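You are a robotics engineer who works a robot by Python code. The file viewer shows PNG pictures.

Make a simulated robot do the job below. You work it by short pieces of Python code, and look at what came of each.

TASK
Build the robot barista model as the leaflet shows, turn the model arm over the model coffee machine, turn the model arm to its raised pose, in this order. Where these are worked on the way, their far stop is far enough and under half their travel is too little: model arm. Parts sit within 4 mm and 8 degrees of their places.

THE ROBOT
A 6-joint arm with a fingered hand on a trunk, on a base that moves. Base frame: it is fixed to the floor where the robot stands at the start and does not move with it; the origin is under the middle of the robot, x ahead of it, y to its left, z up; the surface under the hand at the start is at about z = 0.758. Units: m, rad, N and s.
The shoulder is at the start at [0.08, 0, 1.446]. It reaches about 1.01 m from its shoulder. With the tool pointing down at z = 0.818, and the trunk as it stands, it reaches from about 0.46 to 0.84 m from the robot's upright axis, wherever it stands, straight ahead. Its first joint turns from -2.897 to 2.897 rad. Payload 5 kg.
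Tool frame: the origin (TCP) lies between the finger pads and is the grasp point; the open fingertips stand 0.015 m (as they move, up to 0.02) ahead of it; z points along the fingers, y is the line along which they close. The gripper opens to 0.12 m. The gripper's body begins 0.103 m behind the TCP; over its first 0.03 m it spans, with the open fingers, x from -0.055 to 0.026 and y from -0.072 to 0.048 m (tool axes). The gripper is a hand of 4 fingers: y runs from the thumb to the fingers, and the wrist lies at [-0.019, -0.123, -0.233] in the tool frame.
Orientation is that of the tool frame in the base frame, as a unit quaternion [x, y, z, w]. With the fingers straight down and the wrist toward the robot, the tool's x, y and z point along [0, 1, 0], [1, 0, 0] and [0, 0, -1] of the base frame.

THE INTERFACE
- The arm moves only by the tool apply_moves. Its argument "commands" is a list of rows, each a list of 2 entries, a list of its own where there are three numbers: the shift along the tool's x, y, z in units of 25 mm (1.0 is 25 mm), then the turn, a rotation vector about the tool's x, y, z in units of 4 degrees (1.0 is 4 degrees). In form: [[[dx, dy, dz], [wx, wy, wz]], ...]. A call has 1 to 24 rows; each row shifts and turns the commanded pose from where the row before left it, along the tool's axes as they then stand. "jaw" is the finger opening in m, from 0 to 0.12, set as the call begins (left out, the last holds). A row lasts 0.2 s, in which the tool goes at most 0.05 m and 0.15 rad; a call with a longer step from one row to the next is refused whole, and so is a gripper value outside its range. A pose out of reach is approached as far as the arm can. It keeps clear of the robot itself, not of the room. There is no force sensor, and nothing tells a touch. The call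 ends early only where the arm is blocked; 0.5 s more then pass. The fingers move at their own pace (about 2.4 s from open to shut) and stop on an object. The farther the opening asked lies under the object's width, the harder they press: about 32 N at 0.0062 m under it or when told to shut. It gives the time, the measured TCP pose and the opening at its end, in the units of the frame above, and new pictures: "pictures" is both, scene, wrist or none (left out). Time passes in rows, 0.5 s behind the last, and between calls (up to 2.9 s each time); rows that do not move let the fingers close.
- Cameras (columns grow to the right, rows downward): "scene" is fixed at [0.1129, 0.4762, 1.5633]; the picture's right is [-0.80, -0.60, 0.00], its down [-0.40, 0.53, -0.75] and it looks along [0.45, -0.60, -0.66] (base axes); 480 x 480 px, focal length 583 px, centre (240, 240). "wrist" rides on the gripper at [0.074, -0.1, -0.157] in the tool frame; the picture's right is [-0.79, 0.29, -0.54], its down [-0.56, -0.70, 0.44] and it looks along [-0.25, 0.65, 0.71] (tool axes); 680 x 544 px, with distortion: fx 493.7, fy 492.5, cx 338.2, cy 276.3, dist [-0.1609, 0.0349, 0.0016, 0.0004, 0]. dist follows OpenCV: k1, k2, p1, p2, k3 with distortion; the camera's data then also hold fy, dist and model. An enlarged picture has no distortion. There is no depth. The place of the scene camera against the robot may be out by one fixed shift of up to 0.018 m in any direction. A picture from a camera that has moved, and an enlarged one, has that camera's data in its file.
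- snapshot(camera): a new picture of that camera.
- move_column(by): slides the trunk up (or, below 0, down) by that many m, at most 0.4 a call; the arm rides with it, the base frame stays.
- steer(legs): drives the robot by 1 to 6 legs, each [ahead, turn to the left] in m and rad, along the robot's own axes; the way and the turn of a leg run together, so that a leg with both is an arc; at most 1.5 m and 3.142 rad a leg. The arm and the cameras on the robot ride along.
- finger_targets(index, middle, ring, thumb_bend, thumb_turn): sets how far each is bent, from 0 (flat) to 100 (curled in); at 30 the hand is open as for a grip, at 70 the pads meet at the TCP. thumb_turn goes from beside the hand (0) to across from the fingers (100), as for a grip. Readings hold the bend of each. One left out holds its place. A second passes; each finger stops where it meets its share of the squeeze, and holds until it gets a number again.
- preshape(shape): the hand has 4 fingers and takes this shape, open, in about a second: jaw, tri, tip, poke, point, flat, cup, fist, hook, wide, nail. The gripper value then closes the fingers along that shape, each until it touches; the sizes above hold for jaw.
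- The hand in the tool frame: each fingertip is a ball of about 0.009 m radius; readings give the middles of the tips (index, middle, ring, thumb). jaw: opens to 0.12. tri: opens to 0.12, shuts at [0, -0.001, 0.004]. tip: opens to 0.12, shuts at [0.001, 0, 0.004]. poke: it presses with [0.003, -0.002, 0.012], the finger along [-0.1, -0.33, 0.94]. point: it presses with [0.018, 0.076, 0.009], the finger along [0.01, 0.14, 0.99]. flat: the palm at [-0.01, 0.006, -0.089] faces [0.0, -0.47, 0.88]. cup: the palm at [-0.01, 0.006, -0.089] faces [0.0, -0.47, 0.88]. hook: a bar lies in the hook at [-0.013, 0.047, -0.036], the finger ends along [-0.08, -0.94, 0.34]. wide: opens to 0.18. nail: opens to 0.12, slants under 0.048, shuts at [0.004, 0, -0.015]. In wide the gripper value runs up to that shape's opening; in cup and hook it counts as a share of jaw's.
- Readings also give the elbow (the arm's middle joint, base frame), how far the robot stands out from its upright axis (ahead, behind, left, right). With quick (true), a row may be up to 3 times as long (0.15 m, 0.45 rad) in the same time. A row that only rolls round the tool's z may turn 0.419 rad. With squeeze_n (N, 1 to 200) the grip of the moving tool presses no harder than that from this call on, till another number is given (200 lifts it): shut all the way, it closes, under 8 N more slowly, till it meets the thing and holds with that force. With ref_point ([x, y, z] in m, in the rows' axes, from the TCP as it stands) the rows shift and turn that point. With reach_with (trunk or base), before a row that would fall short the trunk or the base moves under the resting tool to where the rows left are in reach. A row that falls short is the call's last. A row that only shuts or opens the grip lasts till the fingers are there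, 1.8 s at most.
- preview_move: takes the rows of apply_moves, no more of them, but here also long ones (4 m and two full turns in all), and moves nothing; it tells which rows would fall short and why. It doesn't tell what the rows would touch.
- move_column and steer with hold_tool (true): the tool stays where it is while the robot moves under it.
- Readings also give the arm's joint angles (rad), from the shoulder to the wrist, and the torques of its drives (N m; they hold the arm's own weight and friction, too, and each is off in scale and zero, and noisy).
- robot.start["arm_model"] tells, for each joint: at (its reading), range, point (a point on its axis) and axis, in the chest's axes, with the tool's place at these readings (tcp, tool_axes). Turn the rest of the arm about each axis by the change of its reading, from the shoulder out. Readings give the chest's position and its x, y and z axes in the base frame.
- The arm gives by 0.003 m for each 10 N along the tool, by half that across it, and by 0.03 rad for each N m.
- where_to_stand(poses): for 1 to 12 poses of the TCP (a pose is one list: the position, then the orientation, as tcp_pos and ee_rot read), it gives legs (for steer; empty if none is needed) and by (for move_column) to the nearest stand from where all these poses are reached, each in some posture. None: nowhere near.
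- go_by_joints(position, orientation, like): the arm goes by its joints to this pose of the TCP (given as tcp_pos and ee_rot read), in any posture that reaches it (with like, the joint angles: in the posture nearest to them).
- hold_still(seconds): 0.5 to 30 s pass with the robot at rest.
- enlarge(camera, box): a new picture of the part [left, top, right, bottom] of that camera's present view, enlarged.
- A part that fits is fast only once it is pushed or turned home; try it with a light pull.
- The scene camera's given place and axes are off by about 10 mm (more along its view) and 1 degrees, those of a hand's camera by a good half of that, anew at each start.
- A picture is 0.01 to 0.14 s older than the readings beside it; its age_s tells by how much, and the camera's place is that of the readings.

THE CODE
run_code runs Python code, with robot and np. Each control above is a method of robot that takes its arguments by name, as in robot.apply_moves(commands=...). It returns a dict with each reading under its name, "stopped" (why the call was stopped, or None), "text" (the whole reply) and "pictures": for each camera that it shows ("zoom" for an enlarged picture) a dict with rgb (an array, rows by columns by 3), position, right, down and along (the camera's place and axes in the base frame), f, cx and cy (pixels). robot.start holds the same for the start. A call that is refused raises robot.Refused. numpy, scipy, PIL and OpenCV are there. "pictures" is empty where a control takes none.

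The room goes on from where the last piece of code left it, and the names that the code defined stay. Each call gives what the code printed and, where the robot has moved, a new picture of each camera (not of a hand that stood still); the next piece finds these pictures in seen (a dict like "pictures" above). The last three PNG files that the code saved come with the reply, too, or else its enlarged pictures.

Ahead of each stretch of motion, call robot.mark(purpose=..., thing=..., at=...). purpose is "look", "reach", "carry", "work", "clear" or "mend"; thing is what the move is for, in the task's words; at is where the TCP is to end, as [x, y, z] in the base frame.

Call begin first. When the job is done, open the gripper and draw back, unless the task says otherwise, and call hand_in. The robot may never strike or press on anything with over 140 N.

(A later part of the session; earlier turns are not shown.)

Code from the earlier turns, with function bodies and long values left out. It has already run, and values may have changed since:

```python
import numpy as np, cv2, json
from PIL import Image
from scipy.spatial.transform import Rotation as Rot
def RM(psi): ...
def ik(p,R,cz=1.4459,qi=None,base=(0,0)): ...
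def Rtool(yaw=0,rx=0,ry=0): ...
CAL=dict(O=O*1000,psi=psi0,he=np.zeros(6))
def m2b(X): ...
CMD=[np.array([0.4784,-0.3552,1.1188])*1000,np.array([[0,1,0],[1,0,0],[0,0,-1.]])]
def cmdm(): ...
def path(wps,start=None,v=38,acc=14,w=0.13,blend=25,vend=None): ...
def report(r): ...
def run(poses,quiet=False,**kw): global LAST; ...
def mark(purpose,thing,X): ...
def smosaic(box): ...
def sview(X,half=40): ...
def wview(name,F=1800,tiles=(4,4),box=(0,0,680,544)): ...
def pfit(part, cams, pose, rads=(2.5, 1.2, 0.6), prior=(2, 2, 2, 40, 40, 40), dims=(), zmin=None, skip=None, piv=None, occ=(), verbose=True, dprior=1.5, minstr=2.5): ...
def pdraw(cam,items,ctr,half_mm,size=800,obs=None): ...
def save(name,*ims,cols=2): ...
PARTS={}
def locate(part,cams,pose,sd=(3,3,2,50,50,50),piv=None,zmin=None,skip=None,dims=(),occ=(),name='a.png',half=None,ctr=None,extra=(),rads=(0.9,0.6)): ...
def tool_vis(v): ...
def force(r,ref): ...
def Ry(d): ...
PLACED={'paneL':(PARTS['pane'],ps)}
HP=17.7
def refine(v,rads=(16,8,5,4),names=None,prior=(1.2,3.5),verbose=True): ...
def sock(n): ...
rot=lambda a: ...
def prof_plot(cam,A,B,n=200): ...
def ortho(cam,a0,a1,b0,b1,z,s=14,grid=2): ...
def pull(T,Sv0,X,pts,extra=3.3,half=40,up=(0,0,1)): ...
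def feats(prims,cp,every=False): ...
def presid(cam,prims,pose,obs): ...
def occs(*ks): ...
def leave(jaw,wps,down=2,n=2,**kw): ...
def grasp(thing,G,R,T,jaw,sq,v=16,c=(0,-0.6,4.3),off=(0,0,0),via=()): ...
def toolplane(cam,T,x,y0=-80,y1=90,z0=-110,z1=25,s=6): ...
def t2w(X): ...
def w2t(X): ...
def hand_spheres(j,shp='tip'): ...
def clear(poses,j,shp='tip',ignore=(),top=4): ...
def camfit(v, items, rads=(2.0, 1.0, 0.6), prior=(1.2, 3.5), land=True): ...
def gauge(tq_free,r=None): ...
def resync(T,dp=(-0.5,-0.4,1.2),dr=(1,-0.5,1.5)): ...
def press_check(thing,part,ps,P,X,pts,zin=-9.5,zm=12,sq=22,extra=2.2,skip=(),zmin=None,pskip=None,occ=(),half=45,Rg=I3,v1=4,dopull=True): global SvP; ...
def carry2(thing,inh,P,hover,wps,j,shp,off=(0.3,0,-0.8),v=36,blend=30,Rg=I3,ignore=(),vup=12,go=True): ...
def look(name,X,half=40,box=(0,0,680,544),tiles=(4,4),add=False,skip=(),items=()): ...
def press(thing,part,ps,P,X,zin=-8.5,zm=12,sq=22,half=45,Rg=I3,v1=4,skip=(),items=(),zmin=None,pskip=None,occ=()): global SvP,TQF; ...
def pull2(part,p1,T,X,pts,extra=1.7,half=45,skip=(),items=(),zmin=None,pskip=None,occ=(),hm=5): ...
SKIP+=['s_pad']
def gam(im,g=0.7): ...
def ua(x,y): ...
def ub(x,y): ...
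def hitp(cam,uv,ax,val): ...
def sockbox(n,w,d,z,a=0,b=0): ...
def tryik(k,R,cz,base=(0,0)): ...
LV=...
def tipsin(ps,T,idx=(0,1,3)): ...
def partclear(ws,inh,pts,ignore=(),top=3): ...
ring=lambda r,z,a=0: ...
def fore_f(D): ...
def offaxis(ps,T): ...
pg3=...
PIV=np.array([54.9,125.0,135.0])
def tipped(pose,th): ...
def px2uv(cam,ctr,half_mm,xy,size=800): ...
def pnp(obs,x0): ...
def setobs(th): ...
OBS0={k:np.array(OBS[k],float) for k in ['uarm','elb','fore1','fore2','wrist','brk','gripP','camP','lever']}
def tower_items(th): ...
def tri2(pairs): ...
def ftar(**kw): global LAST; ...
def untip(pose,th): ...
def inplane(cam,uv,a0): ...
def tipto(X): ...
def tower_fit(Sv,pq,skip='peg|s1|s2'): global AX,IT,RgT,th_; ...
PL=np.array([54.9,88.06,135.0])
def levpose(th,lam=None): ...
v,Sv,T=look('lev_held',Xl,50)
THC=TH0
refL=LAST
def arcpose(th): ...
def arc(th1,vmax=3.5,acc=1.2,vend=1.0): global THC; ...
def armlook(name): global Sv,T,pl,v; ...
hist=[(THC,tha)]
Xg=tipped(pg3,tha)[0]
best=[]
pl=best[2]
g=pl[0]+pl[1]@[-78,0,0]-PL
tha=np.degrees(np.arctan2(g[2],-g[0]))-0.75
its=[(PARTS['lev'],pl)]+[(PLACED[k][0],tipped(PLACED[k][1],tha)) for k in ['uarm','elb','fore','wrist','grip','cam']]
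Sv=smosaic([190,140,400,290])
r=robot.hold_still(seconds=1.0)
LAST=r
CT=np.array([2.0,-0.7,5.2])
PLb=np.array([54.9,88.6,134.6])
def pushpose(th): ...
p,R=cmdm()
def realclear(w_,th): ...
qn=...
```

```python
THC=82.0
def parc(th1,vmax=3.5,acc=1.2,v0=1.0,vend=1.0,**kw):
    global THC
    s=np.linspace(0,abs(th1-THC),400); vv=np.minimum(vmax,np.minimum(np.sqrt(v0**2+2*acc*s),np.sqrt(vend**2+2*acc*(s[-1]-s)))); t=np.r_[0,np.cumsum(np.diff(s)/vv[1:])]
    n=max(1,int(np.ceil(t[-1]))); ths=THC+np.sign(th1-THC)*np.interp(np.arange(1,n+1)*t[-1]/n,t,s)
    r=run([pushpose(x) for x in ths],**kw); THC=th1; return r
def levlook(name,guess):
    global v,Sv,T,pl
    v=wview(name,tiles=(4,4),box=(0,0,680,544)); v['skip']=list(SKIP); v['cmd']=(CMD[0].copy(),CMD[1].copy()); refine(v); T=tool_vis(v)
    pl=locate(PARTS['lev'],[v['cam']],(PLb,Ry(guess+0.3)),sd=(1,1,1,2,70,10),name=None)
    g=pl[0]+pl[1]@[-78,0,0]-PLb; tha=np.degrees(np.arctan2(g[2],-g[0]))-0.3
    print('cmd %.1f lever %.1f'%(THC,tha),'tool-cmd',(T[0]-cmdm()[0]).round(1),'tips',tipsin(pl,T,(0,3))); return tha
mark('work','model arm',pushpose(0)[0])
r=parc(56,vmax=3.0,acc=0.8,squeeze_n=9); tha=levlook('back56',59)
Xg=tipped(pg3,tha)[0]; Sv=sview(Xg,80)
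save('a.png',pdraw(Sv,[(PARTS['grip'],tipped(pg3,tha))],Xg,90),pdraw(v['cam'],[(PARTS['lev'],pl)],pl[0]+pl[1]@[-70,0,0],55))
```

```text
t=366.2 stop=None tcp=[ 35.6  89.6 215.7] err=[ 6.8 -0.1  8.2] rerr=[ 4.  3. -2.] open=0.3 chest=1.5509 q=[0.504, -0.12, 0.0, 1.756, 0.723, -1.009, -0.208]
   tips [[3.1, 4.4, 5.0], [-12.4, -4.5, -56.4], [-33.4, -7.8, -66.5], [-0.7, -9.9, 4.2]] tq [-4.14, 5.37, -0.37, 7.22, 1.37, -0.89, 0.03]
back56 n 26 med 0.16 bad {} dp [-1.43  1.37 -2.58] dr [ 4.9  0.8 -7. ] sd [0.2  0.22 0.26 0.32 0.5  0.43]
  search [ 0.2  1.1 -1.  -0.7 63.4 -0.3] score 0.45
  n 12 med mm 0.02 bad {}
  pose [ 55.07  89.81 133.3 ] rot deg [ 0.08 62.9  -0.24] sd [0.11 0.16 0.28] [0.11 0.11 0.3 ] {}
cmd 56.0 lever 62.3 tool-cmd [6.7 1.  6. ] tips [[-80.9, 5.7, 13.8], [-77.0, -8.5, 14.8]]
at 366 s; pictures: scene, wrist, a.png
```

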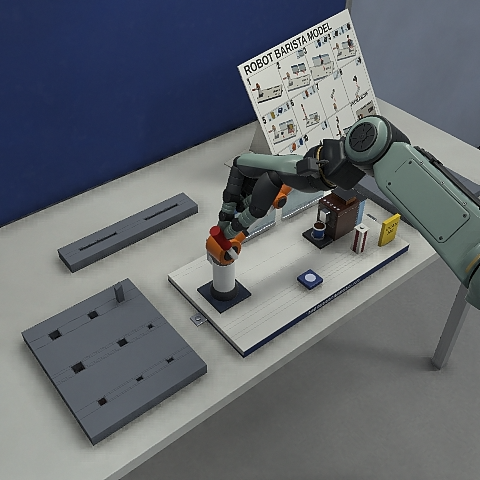

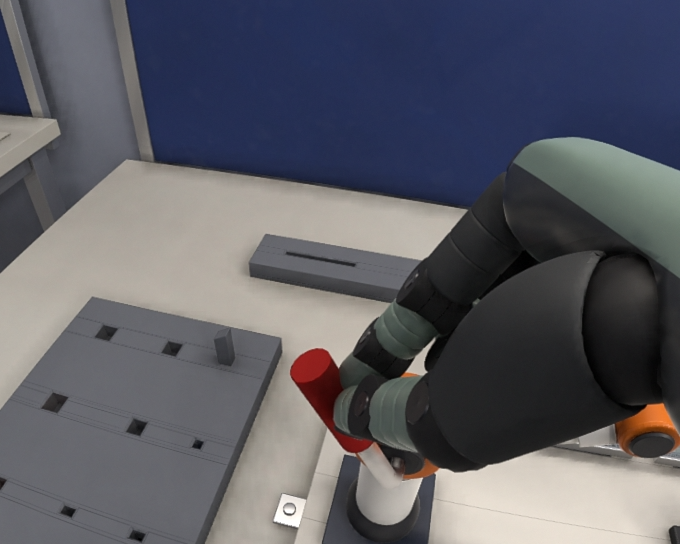

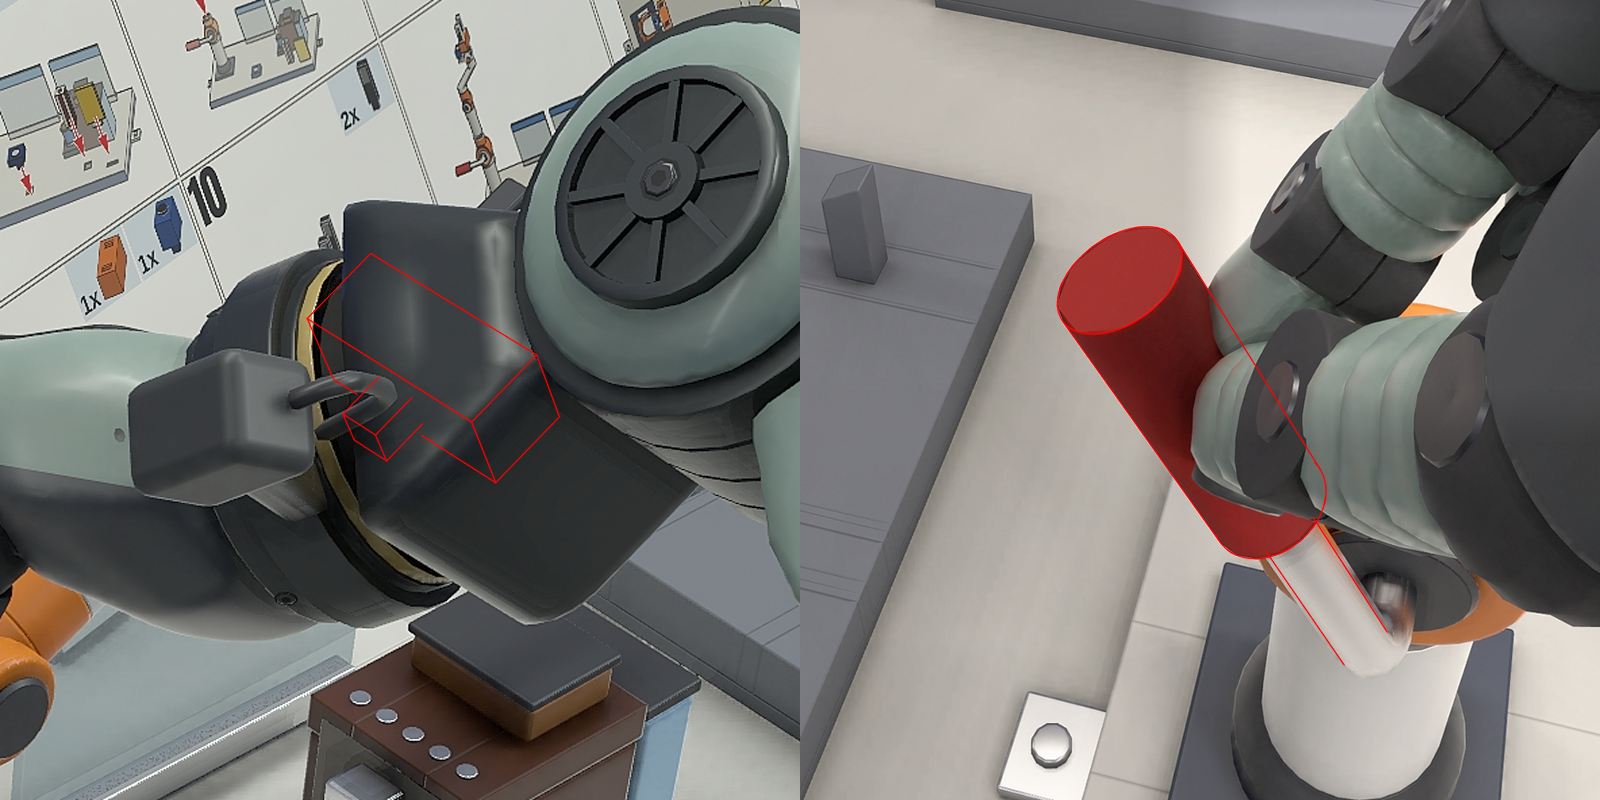

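```python
r=parc(3,vmax=3.5,acc=0.8); tha=levlook('back3',7)
Xg=tipped(pg3,tha)[0]; Sv=sview(Xg+[0,0,10],70)
th_=tha; pq=tower_fit(Sv,tipped(pg3,tha))
save('a.png',pdraw(Sv,[(PARTS['grip'],pq)],Xg+[0,0,10],70),pdraw(v['cam'],[(PARTS['lev'],pl)],pl[0]+pl[1]@[-70,0,0],55))
```

```text
t=370.1 stop=None tcp=[-20.3  90.5 164.5] err=[0.7 1.2 7.4] rerr=[8. 5. 6.] open=0.3 chest=1.5508 q=[-0.227, -0.047, 0.0, 1.653, -0.667, -1.073, 0.497]
   tips [[3.6, 4.5, 5.7], [-12.4, -4.5, -56.4], [-33.4, -7.8, -66.5], [-0.7, -9.9, 4.2]] tq [0.5, 6.91, -0.27, 5.76, -0.19, -0.21, 0.06]
back3 n 48 med 0.31 bad {'plateT.b#0': 1.6, 'rkT.l': 1.9} dp [-0.74 -1.48 -0.14] dr [ 0.4 -1.9 -0.6] sd [0.06 0.06 0.11 0.22 0.14 0.17]
  search [ 0.6  0.5  0.1 -0.  12.2 -2.8] score 0.49
  n 12 med mm 0.02 bad {}
  pose [ 55.55  89.1  134.83] rot deg [ 0.01  7.92 -0.2 ] sd [0.25 0.16 0.18] [0.11 0.11 0.13] {}
cmd 3.0 lever 7.9 tool-cmd [0.2 0.5 8. ] tips [[-80.5, 5.5, 13.1], [-76.5, -8.9, 15.0]]
  search [ 0.8 -0.3 -0.3  1.9 -1.6 -2. ] score 0.49
  n 9 med mm 0.04 bad {}
  pose [144.08 124.57 372.27] rot deg [ 0.28  7.7  -0.42] sd [0.35 0.38 0.28] [0.17 0.23 0.17] {}
  tip 8.05
at 370 s; pictures: scene, wrist, a.png
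```

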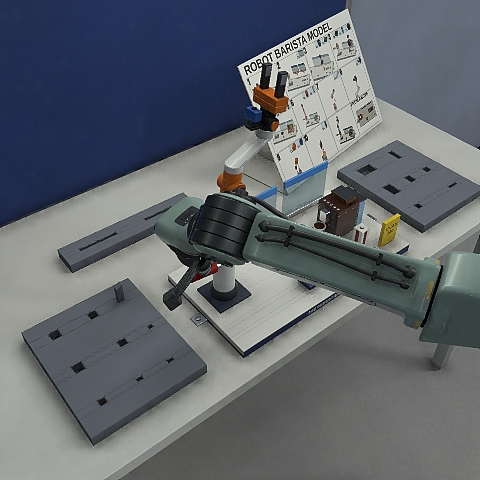

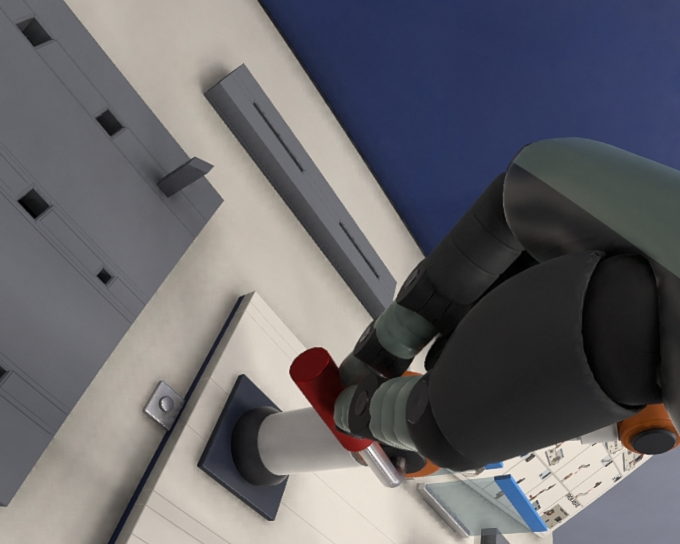

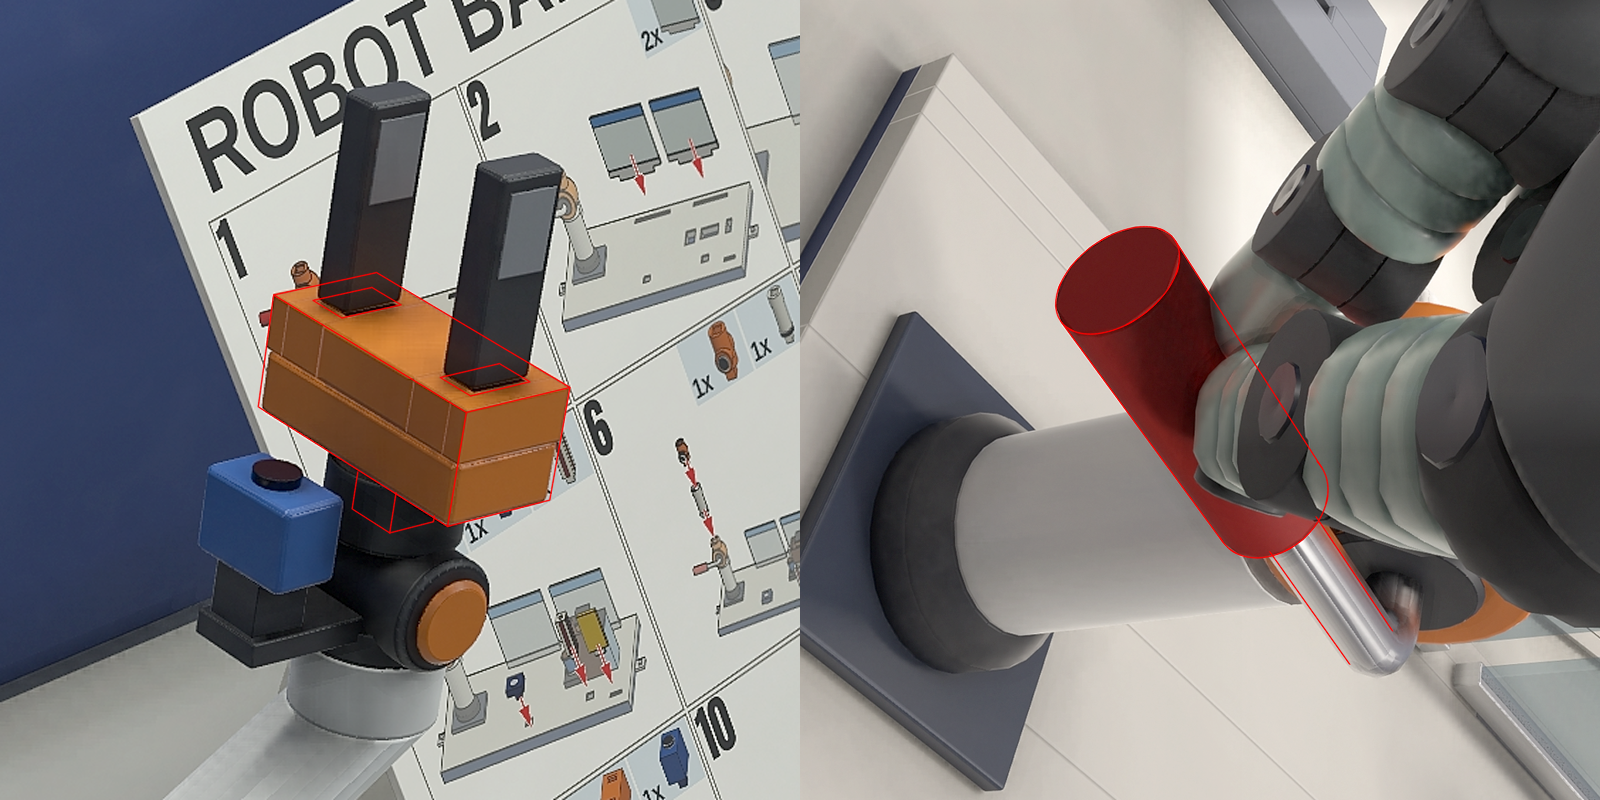

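```python
r=parc(-6.5,vmax=1.6,acc=0.6,vend=0.7); tha=levlook('back0',0)
Xg=tipped(pg3,tha)[0]; Sv=sview(Xg+[0,0,10],70)
th_=0; pq=tower_fit(Sv,tipped(pg3,0))
save('a.png',pdraw(Sv,[(PARTS['grip'],pg3)],Xg+[0,0,10],70),pdraw(v['cam'],[(PARTS['lev'],pl)],pl[0]+pl[1]@[-70,0,0],55))
```

```text
t=371.8 stop=None tcp=[-24.4  89.9 154. ] err=[-0.3  0.7  9.9] rerr=[16.  3.  2.] open=0.3 chest=1.5495 q=[-0.319, 0.007, 0.0, 1.52, -0.848, -1.14, 0.576]
   tips [[3.6, 4.5, 5.7], [-12.4, -4.5, -56.4], [-33.4, -7.8, -66.5], [-2.5, -9.9, 4.3]] tq [0.68, 5.69, -1.09, 4.49, 0.46, -0.54, 0.05]
back0 n 49 med 0.39 bad {'plateT.b#0': -1.7, 'plateT.b#1': -1.7, 'cbB.l#1': -1.9} dp [ 0.31 -0.34  0.73] dr [-0.9  6.  -0.2] sd [0.07 0.09 0.12 0.22 0.14 0.19]
  search [ 0.5  0.8  0.2 -0.7 -4.7  1.8] score 0.48
  n 12 med mm 0.03 bad {'redB.4': 0.4}
  pose [ 55.35  89.16 134.97] rot deg [-0.04 -0.   -0.03] sd [0.29 0.16 0.15] [0.11 0.12 0.15] {}
cmd -6.5 lever -0.0 tool-cmd [-0.3  0.6  9.8] tips [[-80.3, 5.8, 12.7], [-74.9, -8.7, 15.3]]
  search [-0.1 -0.1 -0.1  4.3 -1.3  1.5] score 0.53
  n 9 med mm 0.04 bad {}
  pose [109.74 124.86 382.49] rot deg [ 0.42 -0.26 -0.2 ] sd [0.33 0.38 0.28] [0.16 0.23 0.17] {}
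  tip -0.05
at 372 s; pictures: scene, wrist, a.png
```

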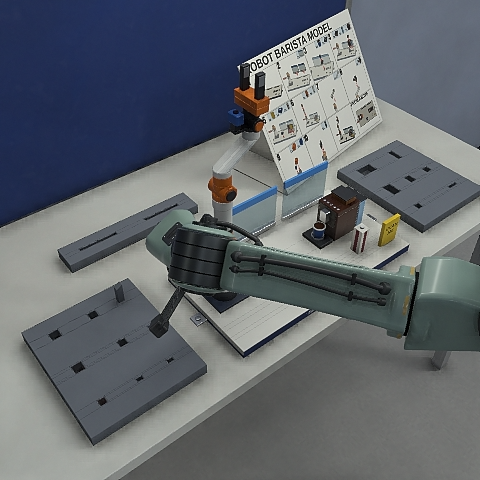

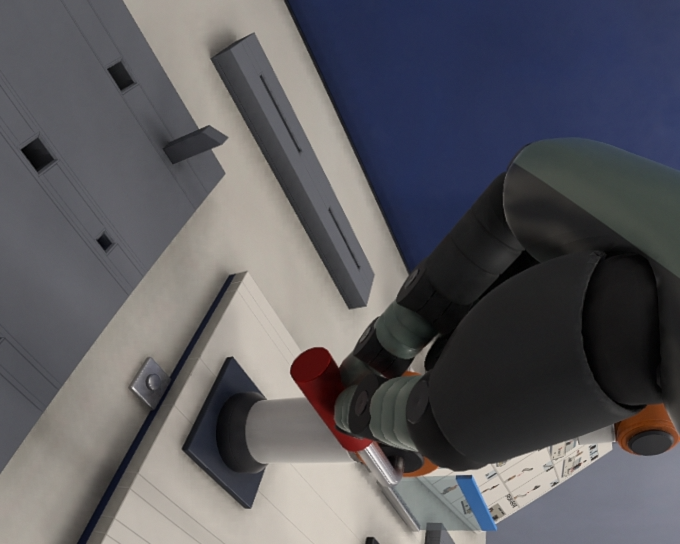

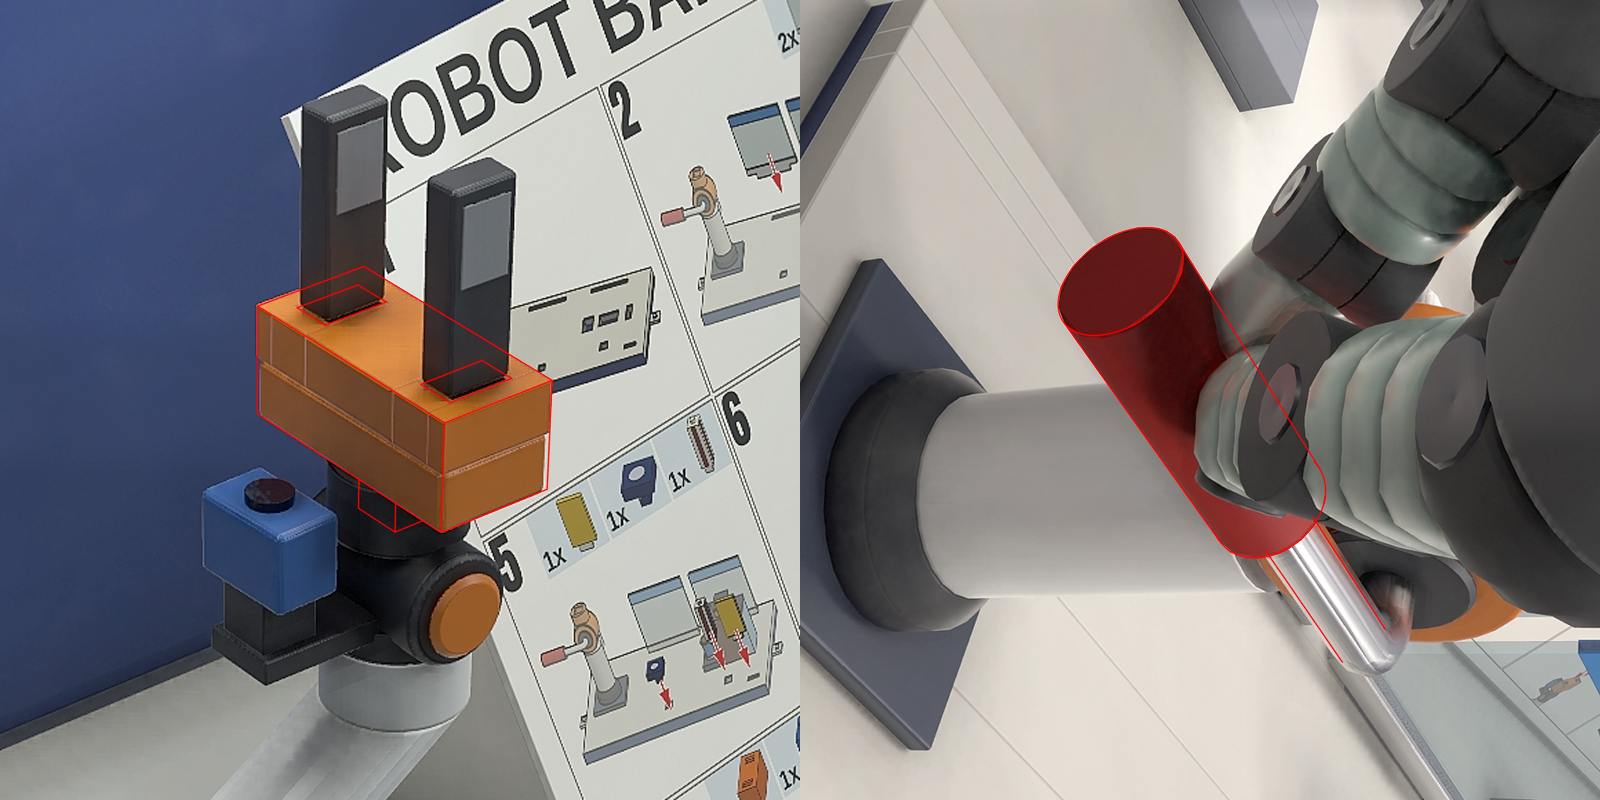

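```python
p,R=cmdm(); setobs(0); Re=Ry(-10)@Rtool(0,-4)
ws=path([(p-R[:,2]*55,R,22),(np.array([-105,45,330.]),Re)],v=34,blend=30); clear(ws[2:],80,'tip',top=4); print([np.round(ik(m2b(w_[0]),RM(CAL['psi'])@w_[1],1.55,np.array(LAST['joint angles']))[0][1],2) for w_ in ws])
mark('clear','model arm',ws[-1][0])
r=run(ws,jaw=0.08,squeeze_n=200)
r=robot.hold_still(seconds=2.0); LAST=r; report(r)
v=wview('final',tiles=(4,4),box=(0,0,680,544)); v['skip']=list(SKIP); v['cmd']=(CMD[0].copy(),CMD[1].copy()); refine(v); T=tool_vis(v)
Sall=smosaic([170,50,430,360])
Image.fromarray(pdraw(Sall,[],np.array([170,125,200.]),290,size=1400)).save('a.png')
```

```text
clearance [('lever', (51.4, 'index', 0)), ('elb', (70.8, 'ring', 0)), ('uarm', (71.4, 'ring', 0)), ('column', (76.4, 'index', 0))] rows 7
[np.float64(0.02), np.float64(0.02), np.float64(0.02), np.float64(0.01), np.float64(0.01), np.float64(0.01), np.float64(0.01), np.float64(0.02), np.float64(0.03)]
t=373.9 stop=None tcp=[-104.    40.5  334.2] err=[ 1.  -4.5  4.2] rerr=[1. 1. 2.] open=79.9 chest=1.55 q=[-0.391, 0.021, 0.0, 2.128, -0.52, -1.6, 0.408]
   tips [[0.4, 49.0, 4.3], [-10.7, -4.8, -55.7], [-33.4, -7.8, -66.5], [0.3, -49.5, 4.0]] tq [0.64, 12.68, -0.61, 8.93, -0.98, 1.14, -0.04]
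t=375.9 stop=None tcp=[-103.8   40.8  333.8] err=[ 1.2 -4.2  3.8] rerr=[1. 1. 2.] open=79.9 chest=1.55 q=[-0.389, 0.023, 0.0, 2.126, -0.522, -1.602, 0.408]
   tips [[0.4, 49.0, 4.3], [-10.7, -4.8, -55.7], [-33.4, -7.8, -66.5], [0.3, -49.5, 4.0]] tq [0.55, 12.49, -0.47, 8.87, -0.95, 1.22, 0.01]
final n 40 med 0.12 bad {} dp [-1.3   1.25 -1.41] dr [-0.7 -1.1 -1.1] sd [0.12 0.13 0.17 0.3  0.19 0.21]
at 376 s; pictures: scene, wrist, a.png
```

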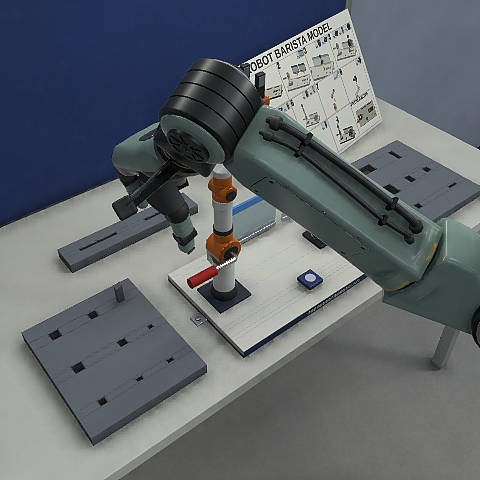

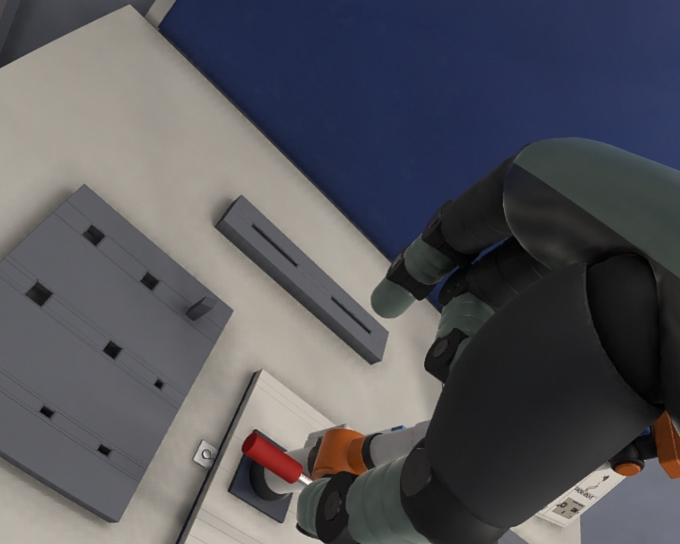

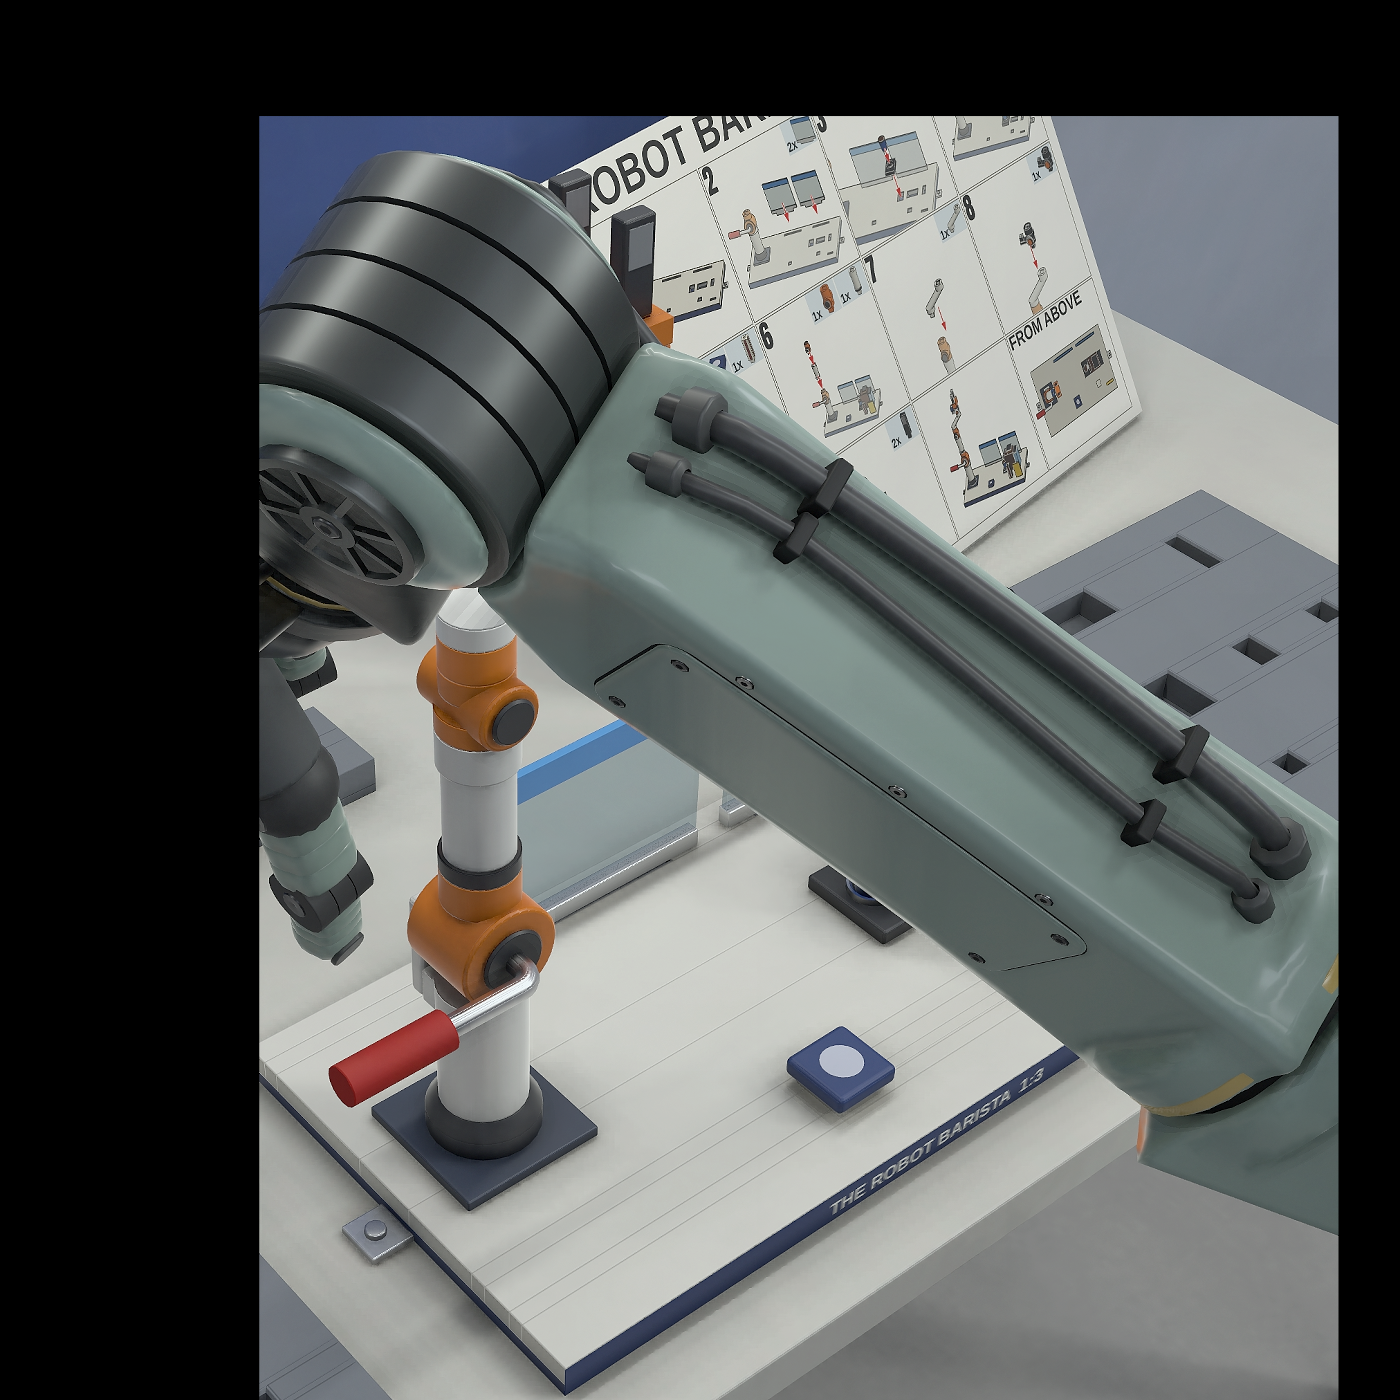

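```python
pl=locate(PARTS['lev'],[Sall,v['cam']],(PLb,Ry(0.3)),sd=(1,1,1,2,20,10),name=None)
for k,sk in [('uarm','peg|sock|topT'),('elb','peg|sock|topT'),('pad',None),('paneL',None),('finN','peg')]:
    want=PLACED[k][1]; got=locate(PLACED[k][0],[Sall],want,sd=(0.7,0.7,0.7,10,10,10),skip=sk,zmin=HP if k in('pad','paneL') else None,name=None); print(k,(got[0]-want[0]).round(2))
save('a.png',pdraw(Sall,[(PARTS['lev'],(PLb,Ry(0.3))),PLACED['uarm'],PLACED['elb']],np.array([35,115,200.]),115),pdraw(Sall,[PLACED['finN'],PLACED['finF'],(PARTS['grip'],pg3)],np.array([110,120,415.]),45))
```

```text
search [ 0.7  0.8 -1.1 -0.5 10.2  0.6] score 0.54
  n 13 med mm 0.14 bad {'barS.0': -0.4, 'barS.1': -0.4}
  n 11 med mm 0.1 bad {}
  pose [ 55.59  89.53 133.57] rot deg [-0.03  0.91  0.2 ] sd [0.16 0.22 0.3 ] [0.11 0.2  0.14] {}
  search [ 0.1  0.2 -0.   2.5 -1.6 -4.7] score 0.5
  n 18 med mm 0.09 bad {}
  pose [ 54.84 125.2  173.07] rot deg [ 0.14 -0.08 -0.27] sd [0.31 0.4  0.46] [0.17 0.15 0.57] {}
uarm [ 0.04  0.1  -0.03]
  search [  0.1   0.2  -0.4   7.6  -3.2 -22. ] score 0.37
  n 13 med mm 0.12 bad {'capB.4': 0.4, 'capB.5': 0.4}
  pose [ 55.17 125.8  242.57] rot deg [ 0.94 -0.51 -1.81] sd [0.34 0.45 0.45] [0.33 0.32 0.32] {}
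elb [ 0.27  0.55 -0.33]
  search [-0.   0.1 -0.1  0.7  1.   2.5] score 0.7
  n 10 med mm 0.05 bad {}
  pose [195.02  45.44  17.56] rot deg [-0.11  0.19  0.39] sd [0.38 0.34 0.5 ] [0.41 0.41 0.45] {}
pad [ 0.04  0.2  -0.14]
  search [ 0.1 -0.   0.2 -2.   6.6  5.5] score 0.26
  n 5 med mm 0.02 bad {}
  pose [195.04 213.51  18.32] rot deg [0.31 0.24 0.71] sd [0.44 0.41 0.47] [0.15 0.4  0.38] {}
paneL [0.01 0.05 0.16]
  search [-0.4 -0.1  0.2  0.5  0.2 -0.8] score 0.6
  n 8 med mm 0.08 bad {}
  pose [109.35 107.46 404.08] rot deg [-0.39  0.34 -0.78] sd [0.43 0.48 0.35] [0.45 0.44 0.49] {}
finN [-0.43 -0.24  0.16]
at 376 s; pictures: a.png
```

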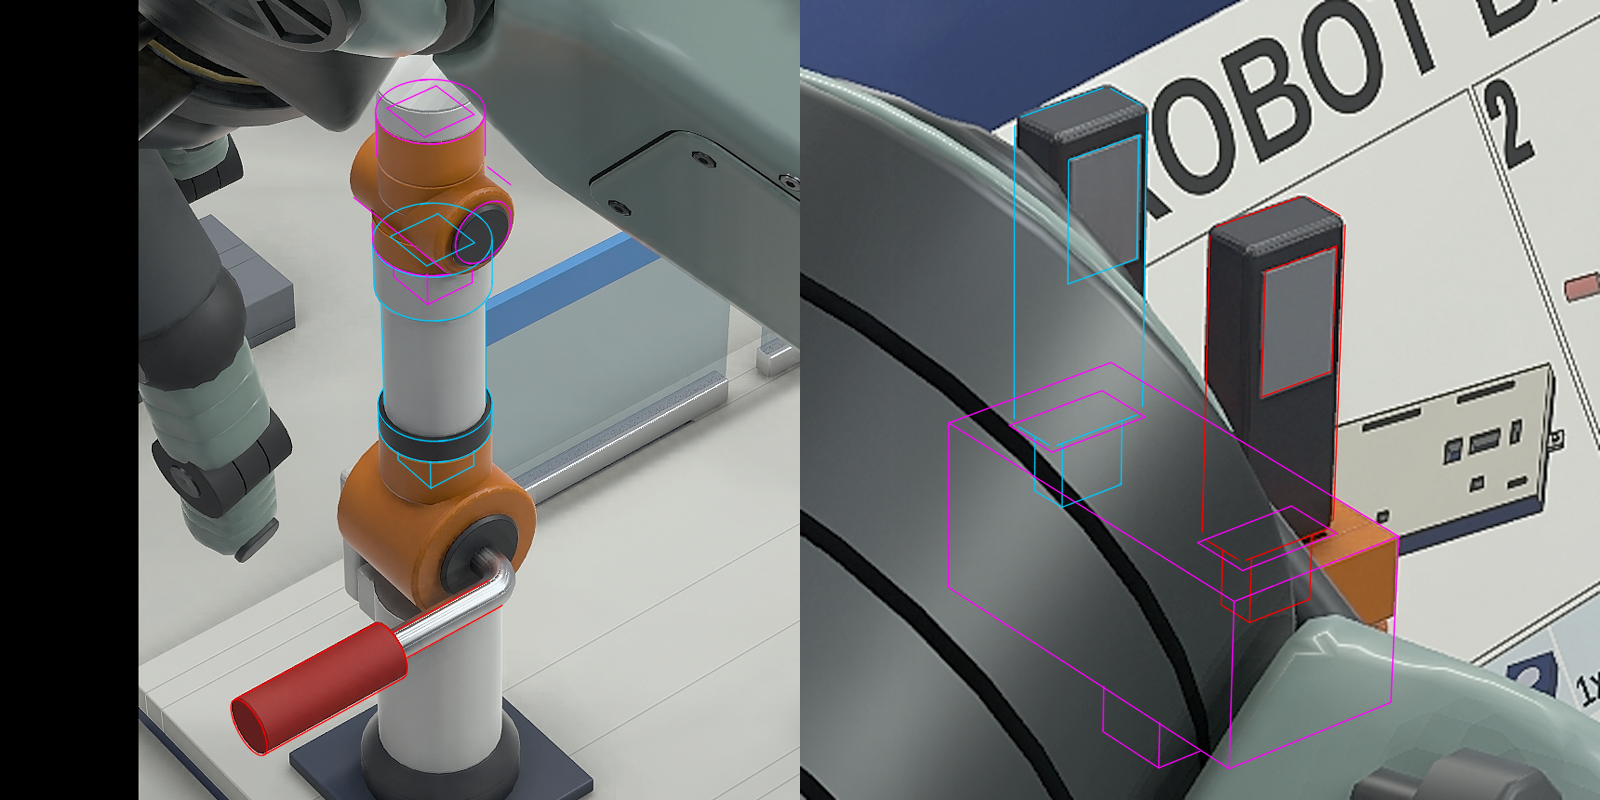

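Request:
hand_in()

```text
Handed in.
```

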